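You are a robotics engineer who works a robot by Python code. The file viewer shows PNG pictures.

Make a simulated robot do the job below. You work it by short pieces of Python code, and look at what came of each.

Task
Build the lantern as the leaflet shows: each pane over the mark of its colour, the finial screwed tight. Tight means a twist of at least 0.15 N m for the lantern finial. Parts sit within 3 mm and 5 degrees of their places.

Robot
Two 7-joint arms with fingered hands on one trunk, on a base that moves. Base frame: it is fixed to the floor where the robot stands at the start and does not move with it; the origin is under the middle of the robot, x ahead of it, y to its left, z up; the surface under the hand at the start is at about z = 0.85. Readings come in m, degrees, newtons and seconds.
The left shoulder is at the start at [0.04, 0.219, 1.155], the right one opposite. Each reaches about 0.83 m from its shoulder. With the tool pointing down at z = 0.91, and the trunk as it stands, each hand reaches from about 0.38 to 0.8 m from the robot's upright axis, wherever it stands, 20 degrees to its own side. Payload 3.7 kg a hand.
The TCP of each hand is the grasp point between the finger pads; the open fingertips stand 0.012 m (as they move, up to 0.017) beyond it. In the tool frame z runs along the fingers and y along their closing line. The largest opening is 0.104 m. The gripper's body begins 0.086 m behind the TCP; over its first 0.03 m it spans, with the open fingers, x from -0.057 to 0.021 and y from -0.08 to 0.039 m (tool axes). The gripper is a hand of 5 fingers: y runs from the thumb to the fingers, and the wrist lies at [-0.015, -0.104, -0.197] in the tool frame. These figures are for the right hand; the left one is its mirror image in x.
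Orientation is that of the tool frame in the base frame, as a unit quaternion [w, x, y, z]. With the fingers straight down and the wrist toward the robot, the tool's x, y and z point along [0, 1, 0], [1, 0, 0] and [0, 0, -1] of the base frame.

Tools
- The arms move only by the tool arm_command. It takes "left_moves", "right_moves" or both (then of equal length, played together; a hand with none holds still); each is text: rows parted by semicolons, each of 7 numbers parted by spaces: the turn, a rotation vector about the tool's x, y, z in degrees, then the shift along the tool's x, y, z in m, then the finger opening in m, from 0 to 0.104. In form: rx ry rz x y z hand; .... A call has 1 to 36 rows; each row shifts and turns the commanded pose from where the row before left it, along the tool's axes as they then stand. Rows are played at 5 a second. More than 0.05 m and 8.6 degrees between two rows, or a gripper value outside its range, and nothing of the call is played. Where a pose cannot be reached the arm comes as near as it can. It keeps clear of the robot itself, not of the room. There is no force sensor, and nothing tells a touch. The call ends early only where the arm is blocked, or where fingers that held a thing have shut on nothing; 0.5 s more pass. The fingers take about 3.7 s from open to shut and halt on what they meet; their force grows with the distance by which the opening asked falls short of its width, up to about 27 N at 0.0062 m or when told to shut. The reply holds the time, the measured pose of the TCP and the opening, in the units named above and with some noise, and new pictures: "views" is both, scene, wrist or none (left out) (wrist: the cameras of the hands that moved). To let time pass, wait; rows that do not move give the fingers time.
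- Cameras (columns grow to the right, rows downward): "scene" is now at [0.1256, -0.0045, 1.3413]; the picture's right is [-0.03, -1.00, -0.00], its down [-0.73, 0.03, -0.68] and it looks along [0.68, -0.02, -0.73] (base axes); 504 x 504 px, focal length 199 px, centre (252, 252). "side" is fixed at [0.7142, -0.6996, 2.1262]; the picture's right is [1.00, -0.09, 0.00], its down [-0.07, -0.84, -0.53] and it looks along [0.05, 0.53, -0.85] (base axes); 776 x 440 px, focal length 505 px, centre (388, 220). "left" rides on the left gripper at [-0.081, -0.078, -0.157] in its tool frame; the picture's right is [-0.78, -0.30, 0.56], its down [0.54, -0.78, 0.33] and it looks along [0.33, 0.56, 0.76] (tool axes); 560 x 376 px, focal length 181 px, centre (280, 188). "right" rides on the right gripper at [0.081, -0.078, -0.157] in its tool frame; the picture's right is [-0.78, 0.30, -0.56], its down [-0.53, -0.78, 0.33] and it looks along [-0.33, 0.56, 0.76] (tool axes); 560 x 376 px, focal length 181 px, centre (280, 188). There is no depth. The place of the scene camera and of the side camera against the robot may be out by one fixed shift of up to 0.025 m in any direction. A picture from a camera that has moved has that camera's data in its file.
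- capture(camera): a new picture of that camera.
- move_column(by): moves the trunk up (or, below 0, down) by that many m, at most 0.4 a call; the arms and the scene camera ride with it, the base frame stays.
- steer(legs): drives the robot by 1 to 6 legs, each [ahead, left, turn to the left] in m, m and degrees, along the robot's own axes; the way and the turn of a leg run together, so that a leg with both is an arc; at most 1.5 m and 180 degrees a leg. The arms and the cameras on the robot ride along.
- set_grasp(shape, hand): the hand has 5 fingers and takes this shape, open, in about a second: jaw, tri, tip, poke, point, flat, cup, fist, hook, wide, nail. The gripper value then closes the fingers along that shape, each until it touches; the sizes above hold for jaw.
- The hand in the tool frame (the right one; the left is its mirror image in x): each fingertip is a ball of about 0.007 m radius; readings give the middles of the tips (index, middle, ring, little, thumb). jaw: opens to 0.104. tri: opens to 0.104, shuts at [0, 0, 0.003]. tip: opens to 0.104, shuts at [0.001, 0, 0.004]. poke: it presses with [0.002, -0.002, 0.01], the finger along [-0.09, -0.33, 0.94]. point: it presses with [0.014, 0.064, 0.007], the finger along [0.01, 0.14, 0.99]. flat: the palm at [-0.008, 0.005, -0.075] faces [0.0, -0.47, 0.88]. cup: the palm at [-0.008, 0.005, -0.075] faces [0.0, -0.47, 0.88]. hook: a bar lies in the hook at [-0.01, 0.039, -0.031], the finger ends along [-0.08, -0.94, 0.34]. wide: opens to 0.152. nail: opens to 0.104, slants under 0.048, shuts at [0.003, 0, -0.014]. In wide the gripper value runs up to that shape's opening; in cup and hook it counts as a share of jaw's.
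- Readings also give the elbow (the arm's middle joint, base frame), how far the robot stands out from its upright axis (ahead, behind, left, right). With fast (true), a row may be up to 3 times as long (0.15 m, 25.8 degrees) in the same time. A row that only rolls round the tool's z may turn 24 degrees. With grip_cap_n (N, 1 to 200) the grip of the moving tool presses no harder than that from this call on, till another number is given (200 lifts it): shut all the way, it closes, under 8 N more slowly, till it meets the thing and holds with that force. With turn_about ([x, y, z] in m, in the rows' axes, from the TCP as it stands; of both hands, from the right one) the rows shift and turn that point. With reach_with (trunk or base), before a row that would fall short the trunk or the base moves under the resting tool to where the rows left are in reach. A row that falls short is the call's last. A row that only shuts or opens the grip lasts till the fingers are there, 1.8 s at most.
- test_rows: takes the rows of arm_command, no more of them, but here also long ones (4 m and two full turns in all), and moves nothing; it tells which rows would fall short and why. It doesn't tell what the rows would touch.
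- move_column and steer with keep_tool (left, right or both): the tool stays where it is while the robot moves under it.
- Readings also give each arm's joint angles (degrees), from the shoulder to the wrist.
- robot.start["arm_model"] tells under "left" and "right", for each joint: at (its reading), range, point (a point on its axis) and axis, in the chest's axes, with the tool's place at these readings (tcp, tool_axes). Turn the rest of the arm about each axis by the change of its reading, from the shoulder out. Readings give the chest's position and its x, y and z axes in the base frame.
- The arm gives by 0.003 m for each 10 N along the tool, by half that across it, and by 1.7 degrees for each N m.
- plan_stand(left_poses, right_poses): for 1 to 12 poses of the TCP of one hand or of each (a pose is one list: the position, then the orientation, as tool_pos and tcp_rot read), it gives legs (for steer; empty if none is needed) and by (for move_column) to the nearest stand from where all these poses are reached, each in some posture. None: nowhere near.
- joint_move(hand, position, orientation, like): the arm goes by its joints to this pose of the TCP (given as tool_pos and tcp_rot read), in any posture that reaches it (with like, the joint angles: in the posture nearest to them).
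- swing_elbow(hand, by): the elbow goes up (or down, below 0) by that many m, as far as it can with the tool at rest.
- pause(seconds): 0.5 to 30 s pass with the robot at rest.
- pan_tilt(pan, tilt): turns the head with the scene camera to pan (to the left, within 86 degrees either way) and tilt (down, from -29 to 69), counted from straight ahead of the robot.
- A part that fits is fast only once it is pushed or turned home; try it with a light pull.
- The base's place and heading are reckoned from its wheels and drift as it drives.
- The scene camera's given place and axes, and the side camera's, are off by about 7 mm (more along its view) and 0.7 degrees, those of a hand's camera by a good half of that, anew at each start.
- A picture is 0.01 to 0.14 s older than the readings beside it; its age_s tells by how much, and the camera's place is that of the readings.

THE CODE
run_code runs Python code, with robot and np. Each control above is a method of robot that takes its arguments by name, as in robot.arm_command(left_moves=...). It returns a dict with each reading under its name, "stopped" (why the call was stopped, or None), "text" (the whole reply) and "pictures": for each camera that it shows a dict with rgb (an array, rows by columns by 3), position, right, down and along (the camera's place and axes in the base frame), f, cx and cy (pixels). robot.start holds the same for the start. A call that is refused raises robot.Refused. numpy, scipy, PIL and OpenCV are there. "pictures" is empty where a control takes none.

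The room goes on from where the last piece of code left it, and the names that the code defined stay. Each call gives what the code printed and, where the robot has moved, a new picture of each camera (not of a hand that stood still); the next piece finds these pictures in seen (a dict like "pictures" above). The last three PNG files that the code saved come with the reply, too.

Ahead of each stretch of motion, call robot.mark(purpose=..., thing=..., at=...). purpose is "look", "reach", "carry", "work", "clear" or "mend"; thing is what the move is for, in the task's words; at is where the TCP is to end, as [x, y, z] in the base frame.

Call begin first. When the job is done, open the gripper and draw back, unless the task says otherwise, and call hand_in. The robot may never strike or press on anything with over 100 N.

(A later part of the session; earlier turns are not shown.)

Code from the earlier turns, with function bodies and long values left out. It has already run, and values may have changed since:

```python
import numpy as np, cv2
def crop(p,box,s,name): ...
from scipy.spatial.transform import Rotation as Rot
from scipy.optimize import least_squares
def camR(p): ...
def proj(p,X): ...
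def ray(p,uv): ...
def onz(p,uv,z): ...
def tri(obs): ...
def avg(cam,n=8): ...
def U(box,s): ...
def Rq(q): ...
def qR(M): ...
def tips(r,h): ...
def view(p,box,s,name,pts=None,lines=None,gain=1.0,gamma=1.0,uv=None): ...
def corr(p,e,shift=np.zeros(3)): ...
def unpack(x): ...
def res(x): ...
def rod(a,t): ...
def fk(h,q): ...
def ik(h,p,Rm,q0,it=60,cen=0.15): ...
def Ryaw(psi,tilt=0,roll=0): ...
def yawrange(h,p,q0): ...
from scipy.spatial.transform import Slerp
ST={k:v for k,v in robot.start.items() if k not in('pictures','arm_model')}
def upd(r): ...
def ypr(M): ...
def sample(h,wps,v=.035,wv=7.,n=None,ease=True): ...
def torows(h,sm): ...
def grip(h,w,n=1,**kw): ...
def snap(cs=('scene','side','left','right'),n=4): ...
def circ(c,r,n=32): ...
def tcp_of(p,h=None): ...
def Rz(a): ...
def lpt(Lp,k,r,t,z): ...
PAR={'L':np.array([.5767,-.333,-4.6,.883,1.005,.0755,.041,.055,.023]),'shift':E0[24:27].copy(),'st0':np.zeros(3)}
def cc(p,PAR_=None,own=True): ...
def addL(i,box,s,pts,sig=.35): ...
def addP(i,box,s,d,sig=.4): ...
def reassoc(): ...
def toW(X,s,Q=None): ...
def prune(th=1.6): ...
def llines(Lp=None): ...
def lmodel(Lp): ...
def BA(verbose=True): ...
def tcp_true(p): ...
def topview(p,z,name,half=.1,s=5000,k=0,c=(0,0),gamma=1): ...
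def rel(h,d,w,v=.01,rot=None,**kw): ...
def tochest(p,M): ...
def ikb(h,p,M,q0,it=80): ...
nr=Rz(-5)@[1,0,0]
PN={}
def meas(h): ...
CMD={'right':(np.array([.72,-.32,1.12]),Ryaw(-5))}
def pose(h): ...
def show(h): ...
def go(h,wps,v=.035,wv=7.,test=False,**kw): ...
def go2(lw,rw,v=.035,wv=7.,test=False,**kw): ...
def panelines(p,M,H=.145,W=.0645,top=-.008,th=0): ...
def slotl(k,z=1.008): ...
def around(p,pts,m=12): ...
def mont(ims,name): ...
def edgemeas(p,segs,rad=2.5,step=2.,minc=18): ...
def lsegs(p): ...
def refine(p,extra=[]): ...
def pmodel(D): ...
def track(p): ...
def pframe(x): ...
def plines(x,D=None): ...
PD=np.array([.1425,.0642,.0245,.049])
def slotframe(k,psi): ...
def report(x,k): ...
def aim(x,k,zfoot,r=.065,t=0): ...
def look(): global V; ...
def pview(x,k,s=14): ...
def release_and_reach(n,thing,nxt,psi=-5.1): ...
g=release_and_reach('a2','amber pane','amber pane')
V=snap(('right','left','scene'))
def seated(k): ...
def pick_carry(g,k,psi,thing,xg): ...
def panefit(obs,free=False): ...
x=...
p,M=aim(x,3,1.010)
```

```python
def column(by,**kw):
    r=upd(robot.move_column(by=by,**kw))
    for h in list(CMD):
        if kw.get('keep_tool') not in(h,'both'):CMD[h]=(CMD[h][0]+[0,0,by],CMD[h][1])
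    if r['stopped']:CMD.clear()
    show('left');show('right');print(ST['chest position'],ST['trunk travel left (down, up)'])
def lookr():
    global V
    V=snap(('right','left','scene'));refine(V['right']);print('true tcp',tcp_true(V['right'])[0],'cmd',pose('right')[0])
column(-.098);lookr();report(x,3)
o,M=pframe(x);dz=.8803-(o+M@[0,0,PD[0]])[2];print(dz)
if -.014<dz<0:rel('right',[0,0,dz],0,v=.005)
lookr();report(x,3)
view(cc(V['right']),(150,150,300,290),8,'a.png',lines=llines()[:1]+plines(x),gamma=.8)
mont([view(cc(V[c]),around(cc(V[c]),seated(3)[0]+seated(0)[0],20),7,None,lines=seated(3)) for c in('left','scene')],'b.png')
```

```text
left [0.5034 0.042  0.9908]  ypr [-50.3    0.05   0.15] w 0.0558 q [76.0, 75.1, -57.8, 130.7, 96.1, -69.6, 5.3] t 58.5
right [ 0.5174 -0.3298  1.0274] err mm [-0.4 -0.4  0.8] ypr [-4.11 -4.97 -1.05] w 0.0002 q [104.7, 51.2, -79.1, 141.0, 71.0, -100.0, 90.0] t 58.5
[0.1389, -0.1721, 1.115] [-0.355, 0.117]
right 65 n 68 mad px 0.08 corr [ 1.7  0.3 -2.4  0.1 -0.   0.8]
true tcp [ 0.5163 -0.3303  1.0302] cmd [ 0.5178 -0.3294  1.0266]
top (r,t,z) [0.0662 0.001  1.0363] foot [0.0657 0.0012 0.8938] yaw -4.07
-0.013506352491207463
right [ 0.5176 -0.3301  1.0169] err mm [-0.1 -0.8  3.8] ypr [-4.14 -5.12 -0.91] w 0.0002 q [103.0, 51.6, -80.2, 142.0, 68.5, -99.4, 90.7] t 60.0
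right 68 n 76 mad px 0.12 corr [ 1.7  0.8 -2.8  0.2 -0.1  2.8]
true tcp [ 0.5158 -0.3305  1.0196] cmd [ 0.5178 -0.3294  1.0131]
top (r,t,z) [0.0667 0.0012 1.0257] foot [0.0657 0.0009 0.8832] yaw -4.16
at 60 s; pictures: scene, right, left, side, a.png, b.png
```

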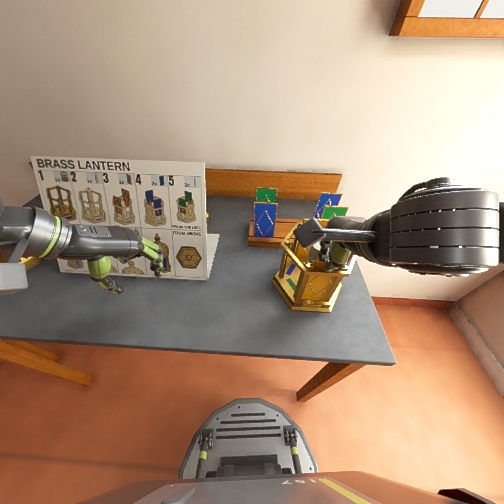

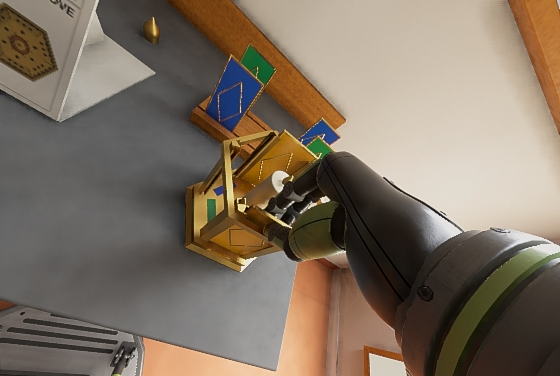

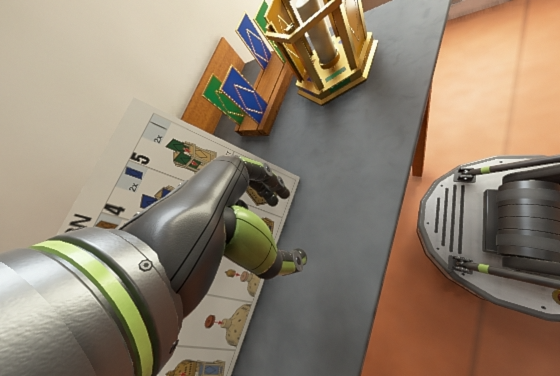

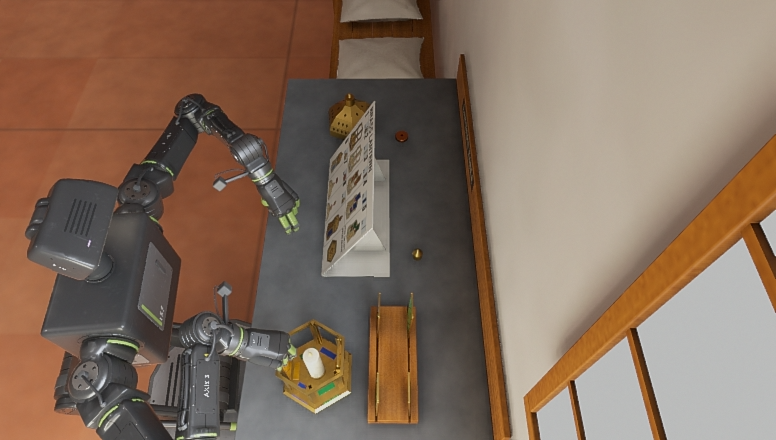

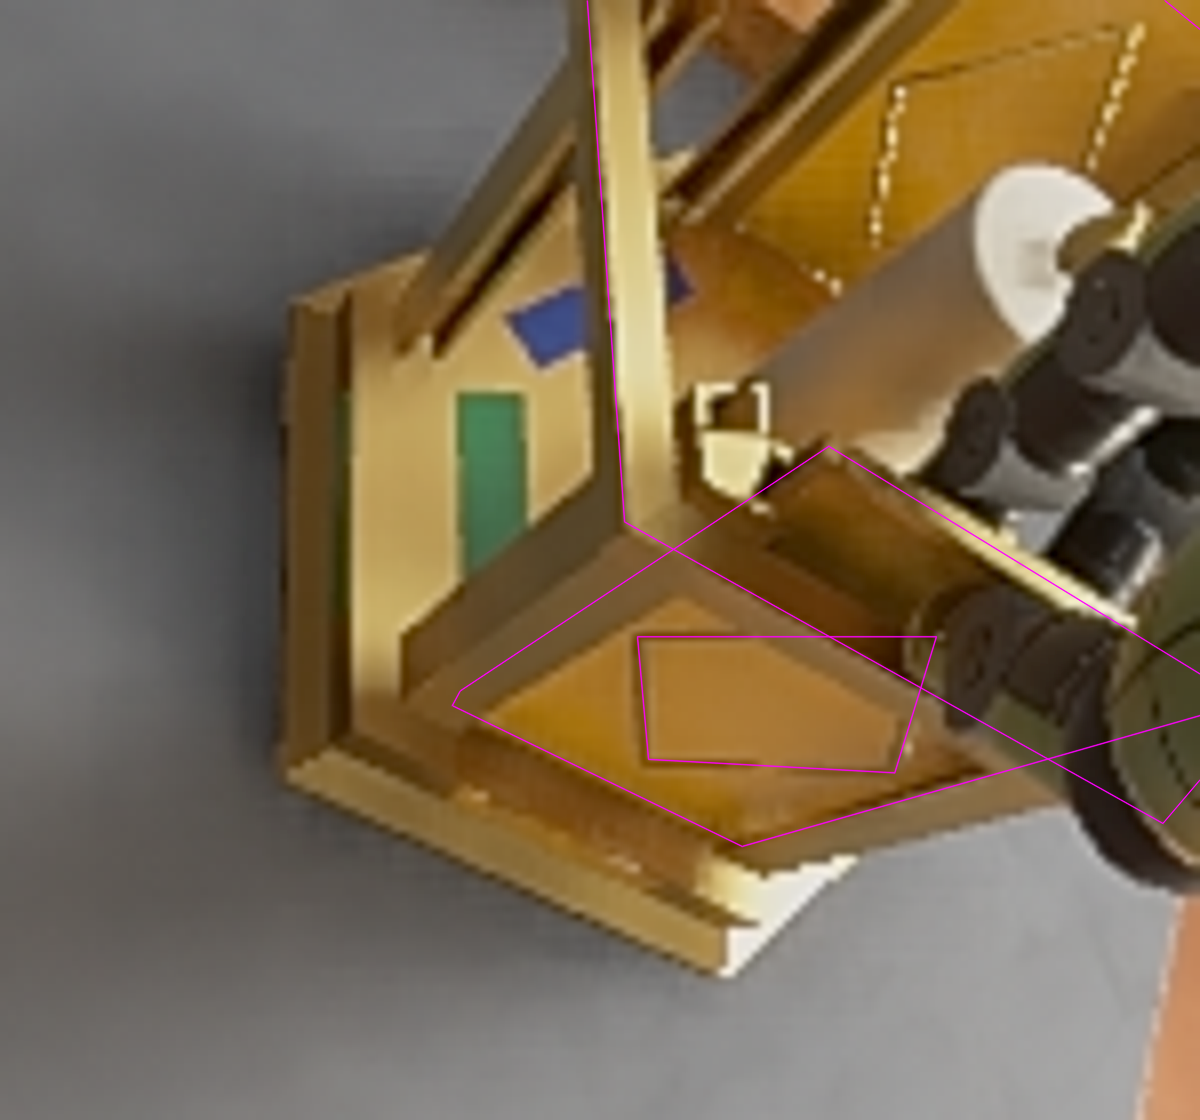

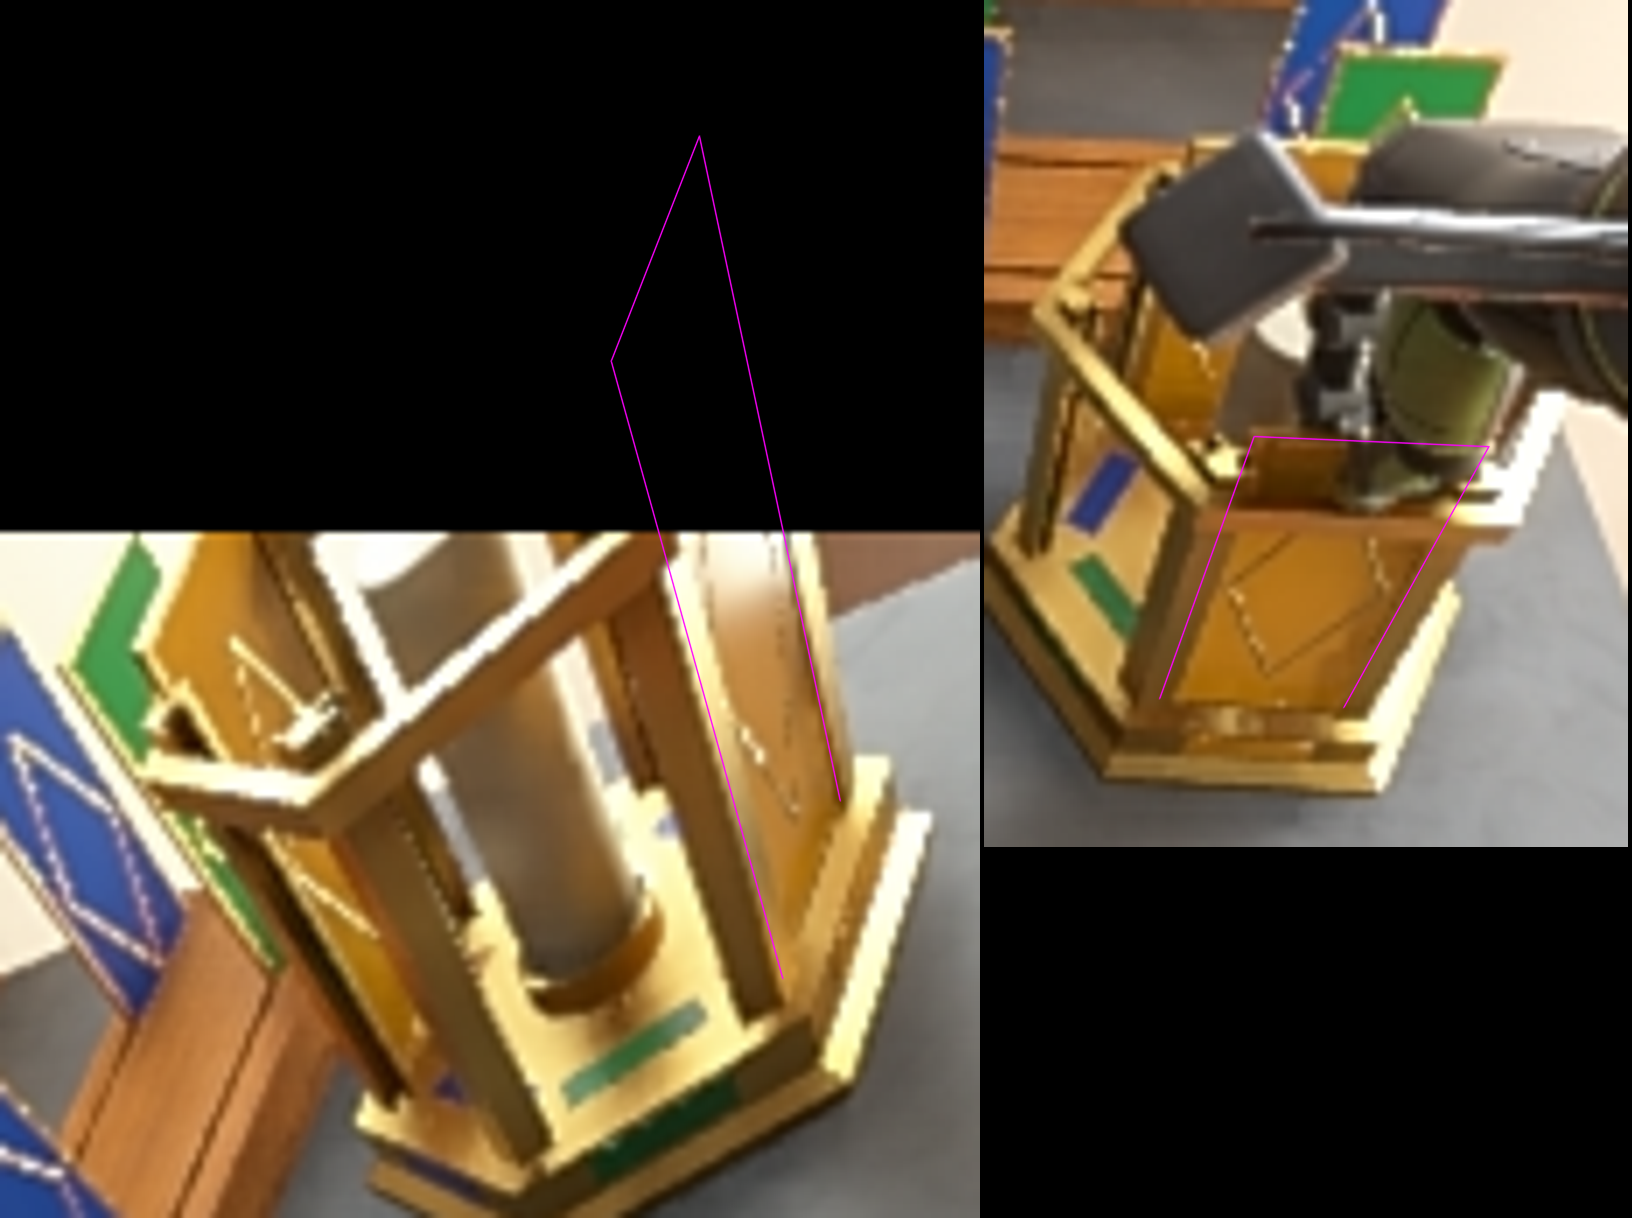

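```python
robot.mark(purpose='clear',thing='amber pane',at=[.518,-.329,1.114])
p,M=pose('right');r=upd(robot.arm_command(right_moves='0 0 0 0 0 -0.003 0.026;'+';'.join(['0 0 0 0 0 0 0.026']*3)));CMD['right']=(p+M@[0,0,-.003],M);show('right')
assert ST['right_width']>.018
column(.098)
def gpose(n):
    c=(PAR['p'+n+'L']+PAR['p'+n+'R'])/2;sg=np.sign((c-PN[n])@nr);g=c-sg*.0005*nr;g[2]=.997
    return g,Ryaw(-5.1,2.4*sg-1.)
g,Mg=gpose('b')
robot.mark(purpose='reach',thing='blue pane',at=[float(a) for a in g])
go('right',[(g+[-.02,-.01,.06],Mg,.026),(g+[0,0,.03],Mg,.026,.025),(g,Mg,.026,.012)],v=.035)
V=snap(('right','left','scene'));track(V['left']);track(V['scene'])
view(cc(V['right']),(190,140,350,300),5,'a.png',np.r_[[PAR['pbL'],PAR['pbR']],tips(ST,'right')],gamma=.7)
mont([view(cc(V['left']),(270,0,390,135),6,None,lines=seated(0)+seated(3)),view(cc(V['scene']),(265,235,350,335),7,None,lines=seated(0)+seated(3))],'b.png')
```

```text
right [ 0.517  -0.3302  1.0165] err mm [-0.5 -0.8  0.4] ypr [-4.22 -4.92 -1.04] w 0.0264 q [103.1, 51.5, -80.0, 141.9, 68.9, -99.7, 90.7] t 61.3
left [0.5039 0.0421 1.0878]  ypr [-50.38   0.03   0.23] w 0.0558 q [77.1, 75.5, -58.9, 130.8, 96.4, -69.3, 5.1] t 63.1
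right [ 0.516  -0.3306  1.1132] err mm [-1.5 -1.3 -0.9] ypr [-4.08 -4.97 -1.12] w 0.0264 q [103.7, 51.4, -80.3, 142.0, 69.3, -99.6, 90.9] t 63.1
[0.1419, -0.1719, 1.2132] [-0.453, 0.019]
right [ 0.7429 -0.2253  0.9972] err mm [-0.1 -0.9  0.2] ypr [-5.15  1.49  0.05] w 0.0264 q [88.3, 20.7, -90.1, 82.3, 55.0, -76.1, 71.8] t 66.0
left flow [ 0.22 -0.27] corr [ 0.2 -0.3 -0.8 -0.4 -1.9 -2.3]
scene flow [ 1.29 -0.59] corr [ 1.2 -0.6 -0.1 -0.8 -1.7 -0.1]
at 66 s; pictures: scene, right, left, side, a.png, b.png
```

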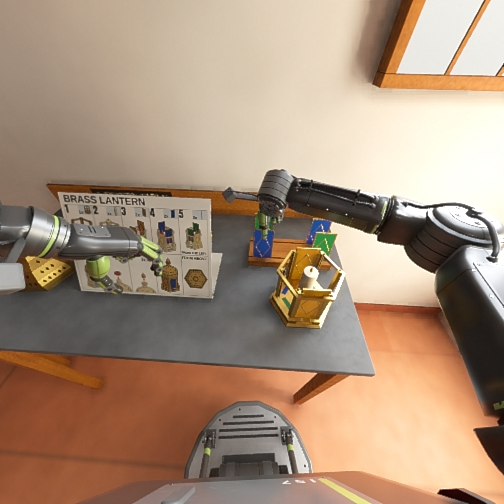

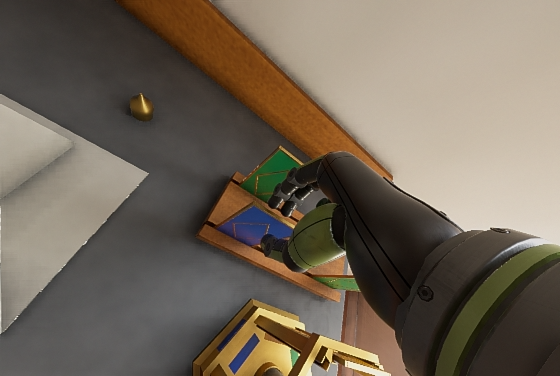

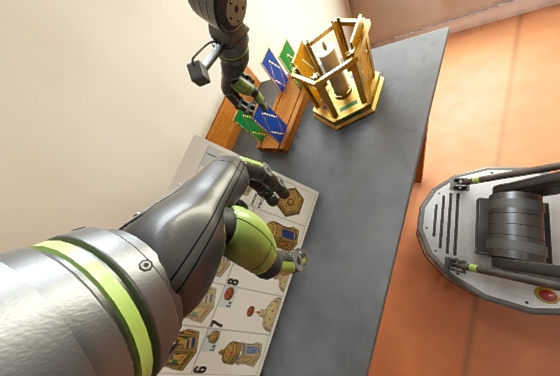

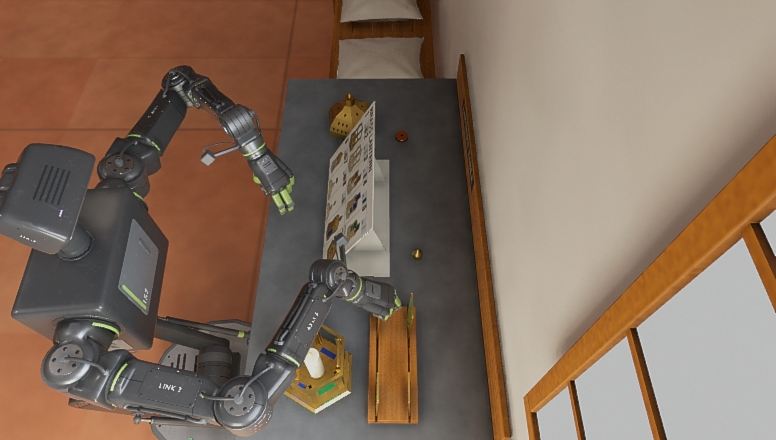

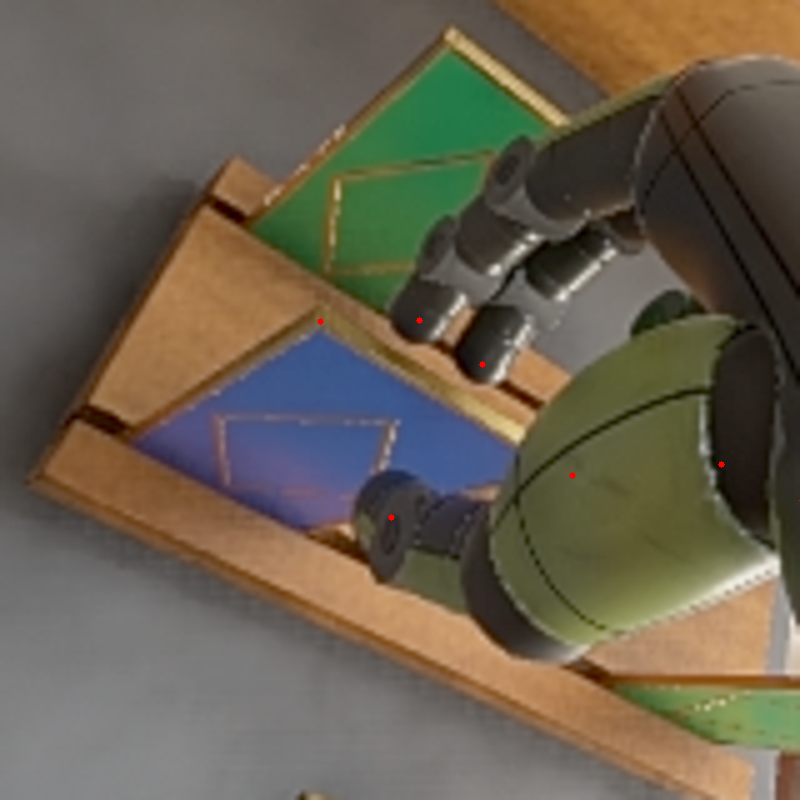

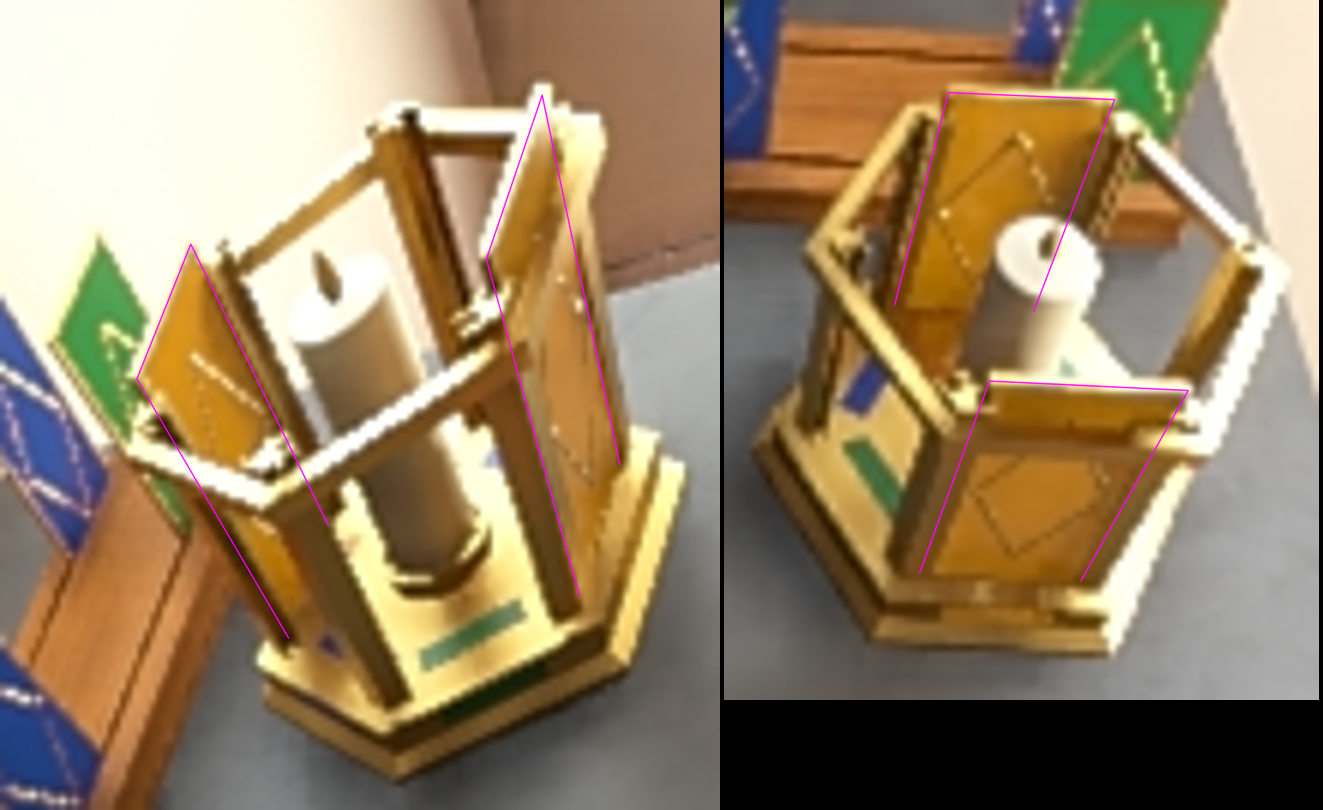

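```python
def pick_carry(g,k,psi,thing,xg):
    grip('right',0,1)
    Lp=PAR['L'];Mp=slotframe(k,psi);Rg=Rot.from_rotvec(np.radians(xg[3:6])).as_matrix();Mt=Mp@Rg.T
    s=lpt(Lp,k,.065,0,1.030+PD[0])-Mt@(xg[:3]*.001)
    robot.mark(purpose='carry',thing=thing,at=[float(s[0]),float(s[1]),1.017])
    M0=pose('right')[1];sl=Slerp([0,1],Rot.from_matrix([M0,Mt]));u=s-g;u[2]=0;u/=np.linalg.norm(u)
    go('right',[(g-M0@Rg@[0,0,.03],M0,0,.014),(np.r_[g[:2],1.15],M0,0),(np.r_[(g+.025*u)[:2],1.18],sl(.2).as_matrix(),0),(np.r_[(s-.008*u)[:2],1.178],Mt,0),(s,Mt,0,.02)],v=.032)
    look()
x=np.array([0,-.5,-6.6,1.,0,0])
pick_carry(g,1,56,'blue pane',x);report(x,1);pview(x,1)
```

```text
right [ 0.743  -0.2253  0.9972] err mm [-0.1 -0.9  0.2] ypr [-5.16  1.45  0.05] w 0.0008 q [88.3, 20.7, -90.1, 82.4, 54.9, -76.1, 71.9] t 67.7
[[0.0077, 0.0035, 0.004], [-0.0095, 0.0048, 0.0032], [-0.0247, -0.0075, -0.0598], [-0.0358, -0.0081, -0.0661], [-0.0003, -0.0092, 0.0015]]
right [ 0.6149 -0.2807  1.1666] err mm [-1.  -1.2  0.7] ypr [55.68 -0.85  0.15] w 0.0 q [93.7, 45.2, -66.9, 103.0, 95.9, -76.5, 4.8] t 71.8
right 74 n 279 mad px 0.11 corr [ 0.4 -0.4  1.   0.8 -0.2 -0.6]
left flow [ 0.16 -0.1 ] corr [-0.3  0.1 -1.   0.2 -0.8 -2.3]
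scene flow [ 0.86 -0.22] corr [ 0.6 -0.3 -0.  -0.5 -0.5 -0.4]
true tcp [ 0.6157 -0.28    1.1659] cmd [ 0.6159 -0.2795  1.1659]
top (r,t,z) [ 0.0645 -0.0001  1.1725] foot [0.0642 0.0003 1.03  ] yaw 55.74
left [235, 0, 325, 88]
scene [270, 192, 315, 280]
at 72 s; pictures: scene, right, side, a.png, b.png
```

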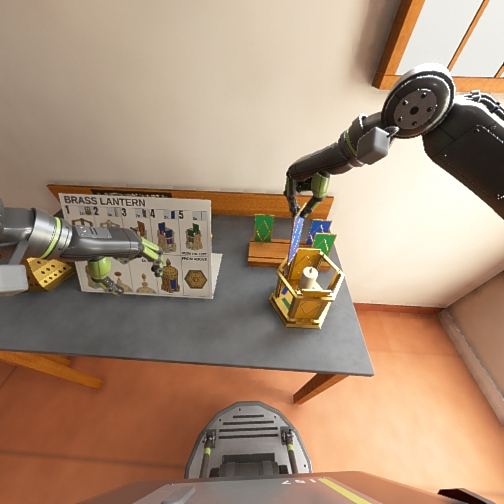

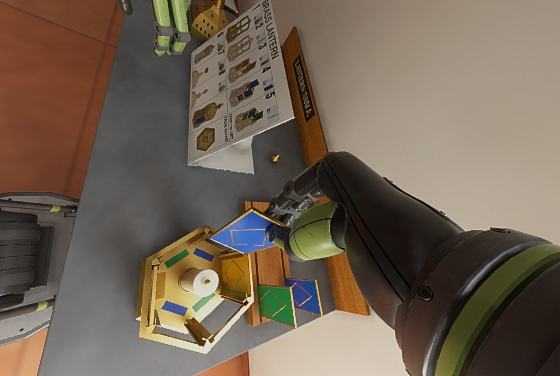

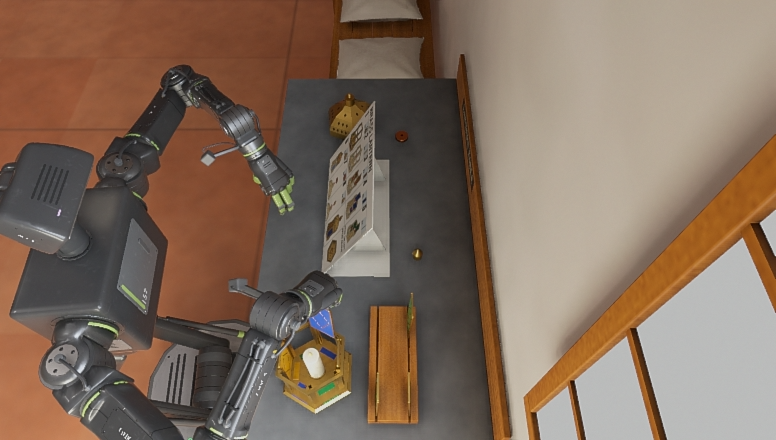

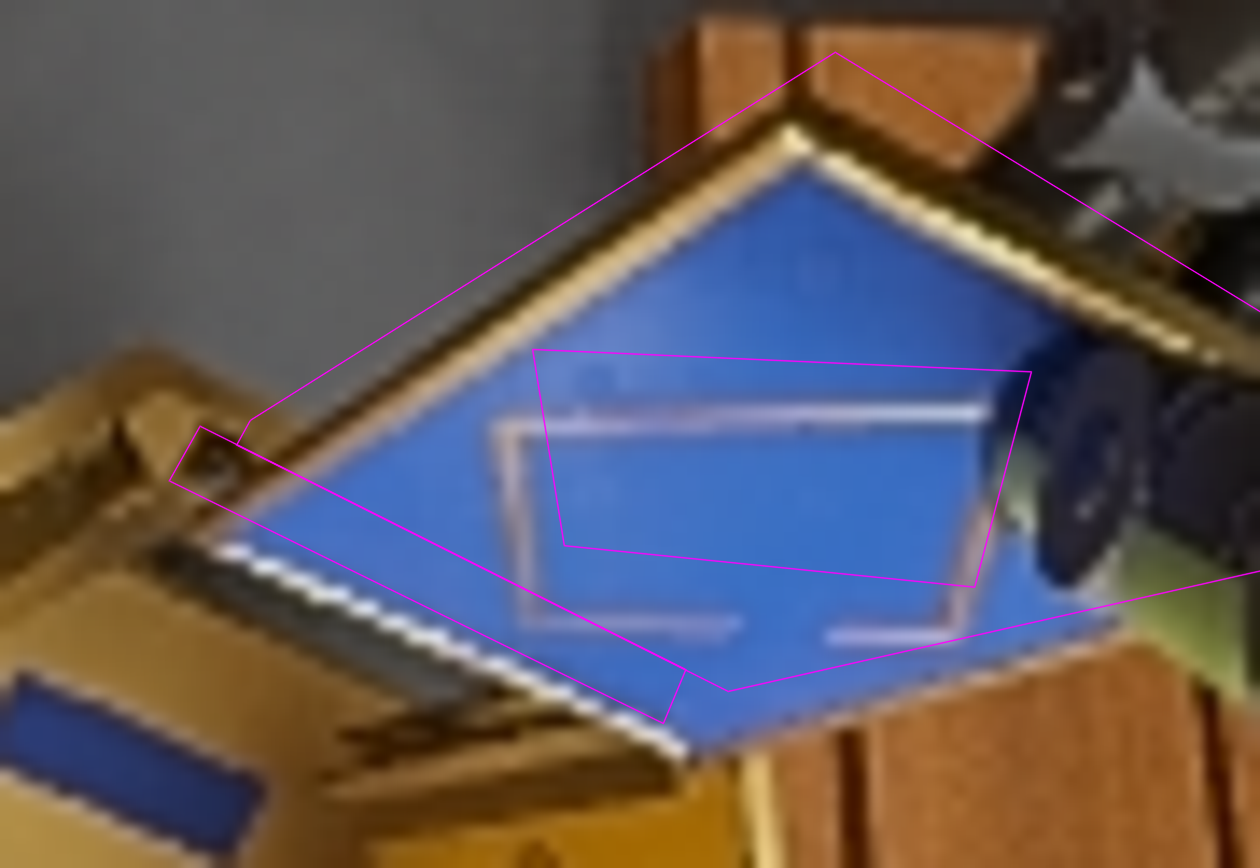

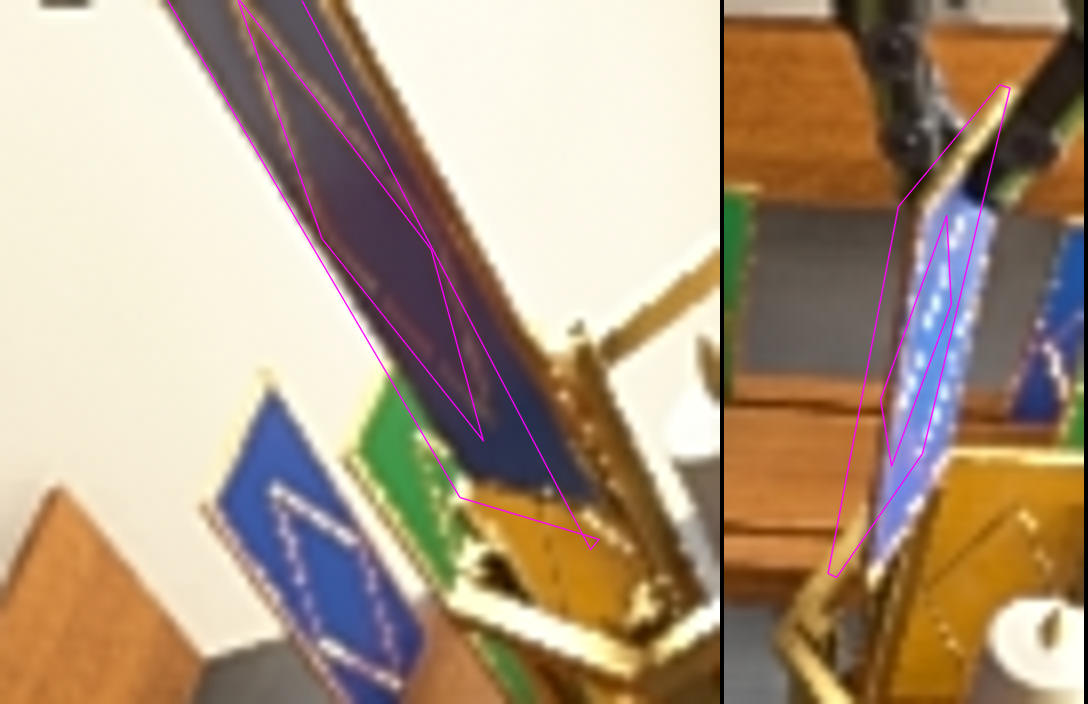

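```python
def pmodel(D):
    H,W,dx,dz=D;y=-.0015
    return dict(tp=(W/2,0,0),tm=(-W/2,0,0),bp=(W/2,y,H),bm=(-W/2,y,H),dt=(0,y,H/2-dz),db=(0,y,H/2+dz),dp=(dx,y,H/2),dm=(-dx,y,H/2),
      Bp=(W/2,-y,H),Bm=(-W/2,-y,H),Dt=(0,-y,H/2-dz),Db=(0,-y,H/2+dz),Dp=(dx,-y,H/2),Dm=(-dx,-y,H/2),tn=(-W/2,y,0))
def panefit(obs,ln=None):
    pt,Mt=tcp_true(V['right'])
    def res(x):
        m=pmodel(PD);Rp=Rot.from_rotvec(np.radians(x[3:6])).as_matrix();o=[]
        W=lambda ks:pt+(np.array([m[k] for k in ks])@Rp.T+x[:3]*.001)@Mt.T
        for c,box,s,d in obs:
            o.append(((proj(cc(V[c]),W(d))-[U(box,s)(*v) for v in d.values()])/(.35 if c=='right' else .6)).ravel())
        for ks,v in (ln or {}).items():
            a,b=proj(cc(V['right']),W({'top':('tp','tm'),'edge':('bm','tn')}[ks]));t=(b-a)/np.linalg.norm(b-a);o.append([(U((195,200),14)(*v)-a)@[-t[1],t[0]]/.3])
        o.append((x[:6]-[0,-1,-7,0,0,0])/[2,2.5,1.2,8,3,3])
        return np.concatenate(o)
    s=least_squares(res,np.r_[0,0,-7,0,0,0.],loss='soft_l1')
    print('pane in tool',np.round(s.x,2),'+-',np.round(np.sqrt(np.diag(np.linalg.inv(s.jac.T@s.jac))),2),'res',np.round(s.fun,1))
    return s.x
x=panefit([('right',(195,200),14,dict(dp=(503,427),dm=(955,637),db=(530,622),tp=(793,112),bp=(190,543),bm=(695,762))),
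('scene',(270,192),8,dict(tp=(191,210),tm=(284,88),bp=(148,583),bm=(226,462))),
('left',(235,0),8,dict(Bp=(600,508),Bm=(467,482),Db=(492,425)))],dict(top=(1255,352),edge=(1120,638)))
report(x,1);pview(x,1)
```

```text
pane in tool [ 0.7  -2.72 -6.76  4.08 -0.37 -2.55] +- [0.51 0.41 0.63 0.21 0.26 0.38] res [-1.1 -1.2  0.8 -0.3  0.7  0.3  1.1 -0.2 -0.2 -0.   2.2  0.2  0.3  1.1 -0.3 -0.1 -0.4  1.7 -0.7 -0.1  4.5  0.5  1.  -0.6  1.3 -1.  -1.   0.2  0.3
 -0.7  0.2  0.5 -0.1 -0.8]
top (r,t,z) [0.0623 0.0006 1.1727] foot [ 0.0543 -0.0002  1.0304] yaw 58.29
left [236, 0, 325, 88]
scene [270, 192, 316, 280]
at 72 s; pictures: a.png, b.png
```

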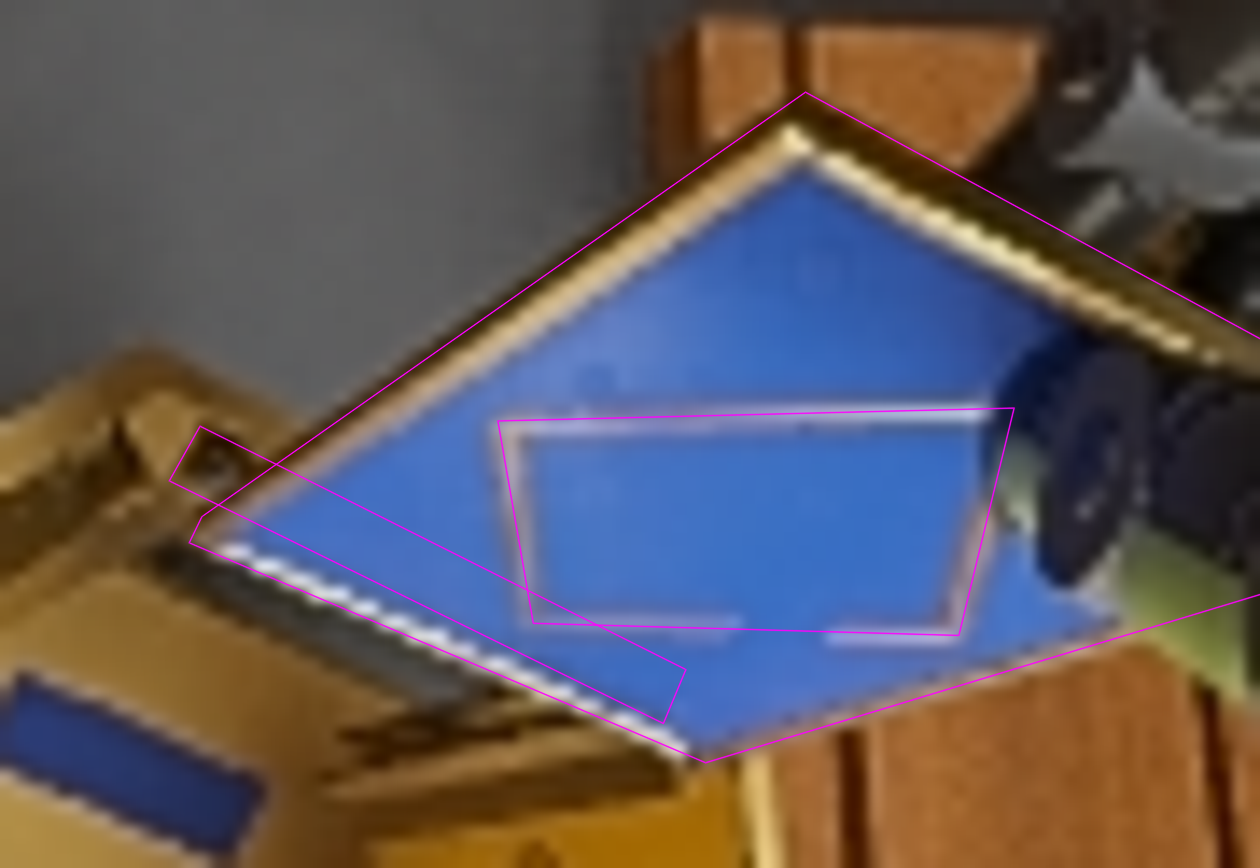

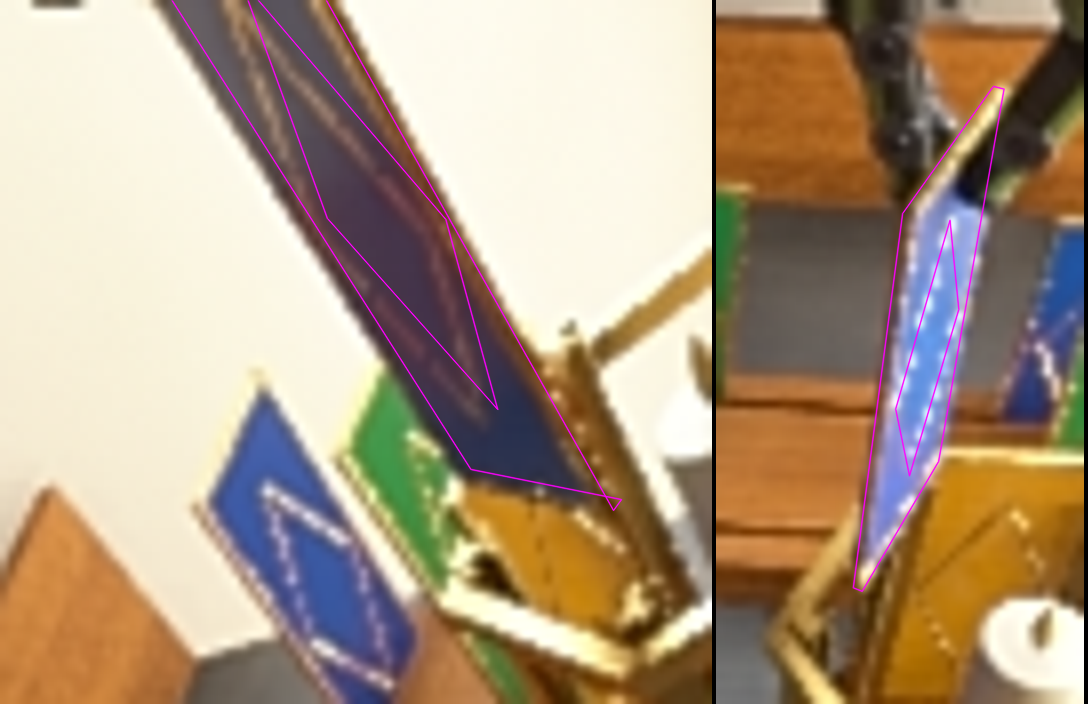

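```python
def approach(x,k,z=1.013):
    p,M=aim(x,k,z);print(p,ypr(M));print(go('right',[(p,M,0),(p-[0,0,.135],M,0)],test=True).split('\n')[0])
    go('right',[(p+[0,0,.011],M,0),(p,M,0)],v=.007,wv=2.5)
    look();report(x,k);pview(x,k)
approach(x,1)
```

```text
[ 0.6182 -0.2773  1.1489] [53.1158 -4.2041  0.3133]
every row is in reach
right [ 0.6177 -0.2794  1.1488] err mm [-0.5 -2.  -0.1] ypr [52.96 -3.86  0.29] w 0.0 q [90.6, 47.6, -67.1, 107.0, 92.1, -71.6, 8.3] t 73.2
right 77 n 291 mad px 0.1 corr [-0.4 -0.6  0.5  1.9 -0.3 -0.4]
left flow [ 0.14 -0.08] corr [-0.3  0.2 -1.   0.2 -1.1 -2.2]
scene flow [ 0.87 -0.21] corr [ 0.5 -0.2 -0.1 -0.3 -0.6 -0.4]
true tcp [ 0.6172 -0.2782  1.1487] cmd [ 0.6182 -0.2773  1.1489]
top (r,t,z) [0.0643 0.0005 1.1552] foot [0.0639 0.0001 1.0127] yaw 55.6
left [243, 0, 325, 89]
scene [270, 199, 314, 280]
at 73 s; pictures: scene, right, side, a.png, b.png
```

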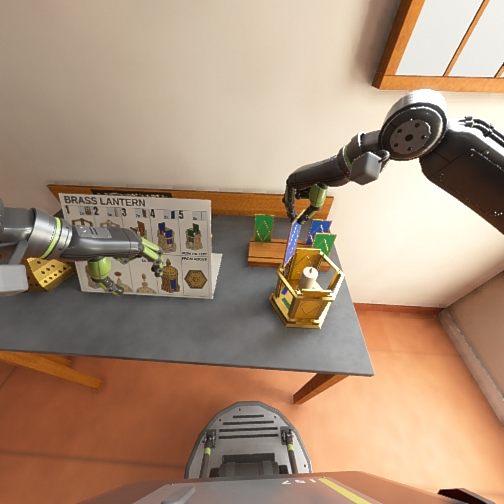

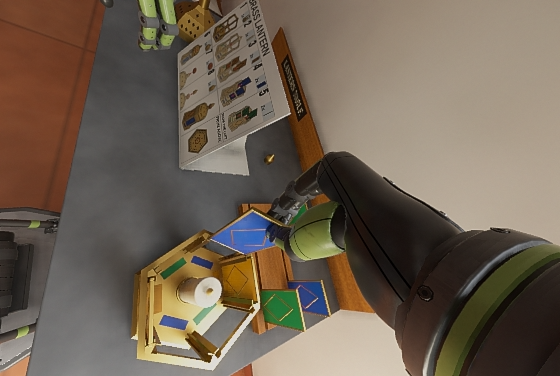

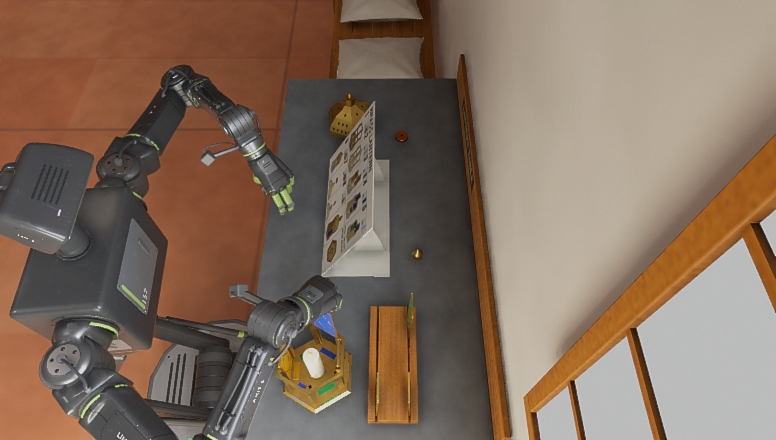

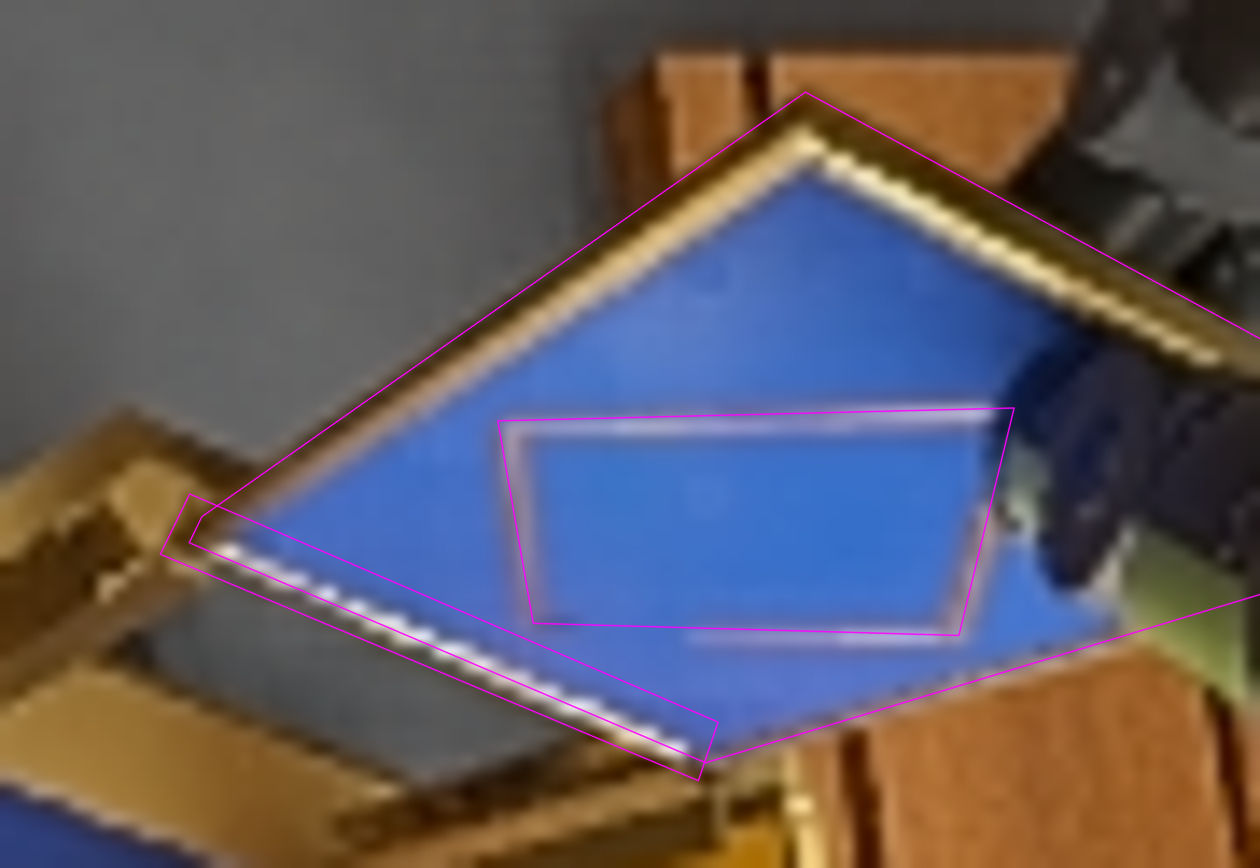

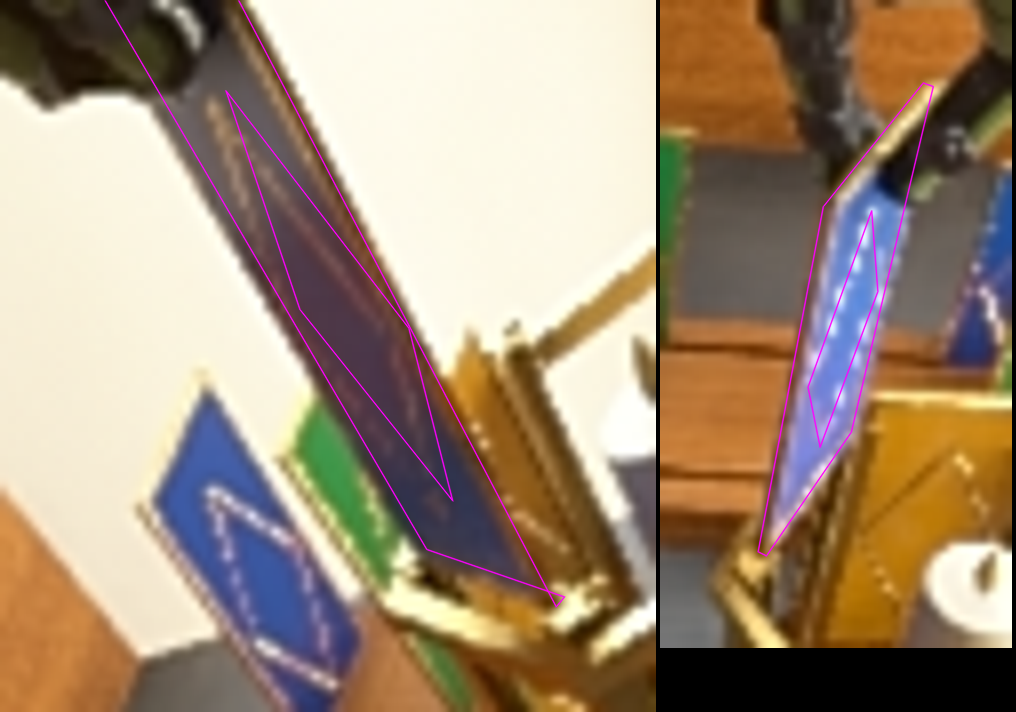

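```python
def insert(x,k,dt=0,dr=0):
    v0=V['right'];o,Mp=pframe(x);m=pmodel(PD)
    f=np.float32(proj(cc(v0),[o+Mp@np.array(m[n]) for n in('dp','dm','db')])-.5)[:,None]
    p,M=aim(x,k,1.010,.065+dr,dt)
    go('right',[(p,M,0,.003),(p-[0,0,.020],M,0)],v=.006)
    look();report(x,k)
    f1,st,er=cv2.calcOpticalFlowPyrLK(v0['rgb'][...,0].copy(),V['right']['rgb'][...,0].copy(),f,None,winSize=(9,9),maxLevel=1)
    d=(f1-f)[:,0];print('pane shift px',d.ravel());ez=(meas('right')[0]-pose('right')[0])[2]
    view(cc(V['right']),(195,200,285,262),10,'c.png',lines=plines(x))
    if np.median(np.linalg.norm(d,axis=1))>2 or ez>.003:
        print('NOT continuing');pview(x,k);return False
    slide(x,k);return True
def slide(x,k):
    p,M=pose('right');z=1.0235+x[2]*.001-.0005
    go('right',[(np.r_[p[:2],z+.01],M,0),(np.r_[p[:2],z],M,0,.005)],v=.015)
    lookr();report(x,k);view(cc(V['right']),(130,130,330,320),5,'a.png',lines=plines(x)+llines()[:1],gamma=.8)
insert(x,1)
```

```text
right [ 0.6182 -0.2781  1.126 ] err mm [-0.7 -1.1 -0.2] ypr [52.9  -4.17  0.67] w 0.0 q [87.6, 48.4, -67.8, 108.2, 90.1, -68.9, 8.1] t 74.7
right 80 n 297 mad px 0.14 corr [ 0.9 -0.1  0.5  1.2 -0.2 -1.7]
left flow [ 0.13 -0.09] corr [-0.3  0.2 -1.   0.3 -1.2 -2. ]
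scene flow [ 0.86 -0.19] corr [ 0.5 -0.2 -0.  -0.4 -0.5 -0.4]
true tcp [ 0.6189 -0.2773  1.1257] cmd [ 0.6189 -0.277   1.1262]
top (r,t,z) [ 0.066  -0.0005  1.1323] foot [ 0.0663 -0.      0.9898] yaw 55.59
pane shift px [-0.2742  0.7318 -0.015   0.5622 -0.0599  0.9085]
right [ 0.6182 -0.2771  1.0179] err mm [-0.8 -0.1  1.6] ypr [52.91 -4.25  0.6 ] w 0.0 q [75.8, 50.9, -73.6, 111.4, 79.2, -56.9, 7.4] t 77.2
right 83 n 283 mad px 0.16 corr [ 0.9  0.2  0.7  0.7 -0.5 -1.9]
true tcp [ 0.6184 -0.2774  1.0181] cmd [ 0.6189 -0.277   1.0162]
top (r,t,z) [ 0.0656 -0.0001  1.0246] foot [0.066  0.0001 0.8821] yaw 55.6
at 77 s; pictures: scene, right, side, c.png, a.png
```

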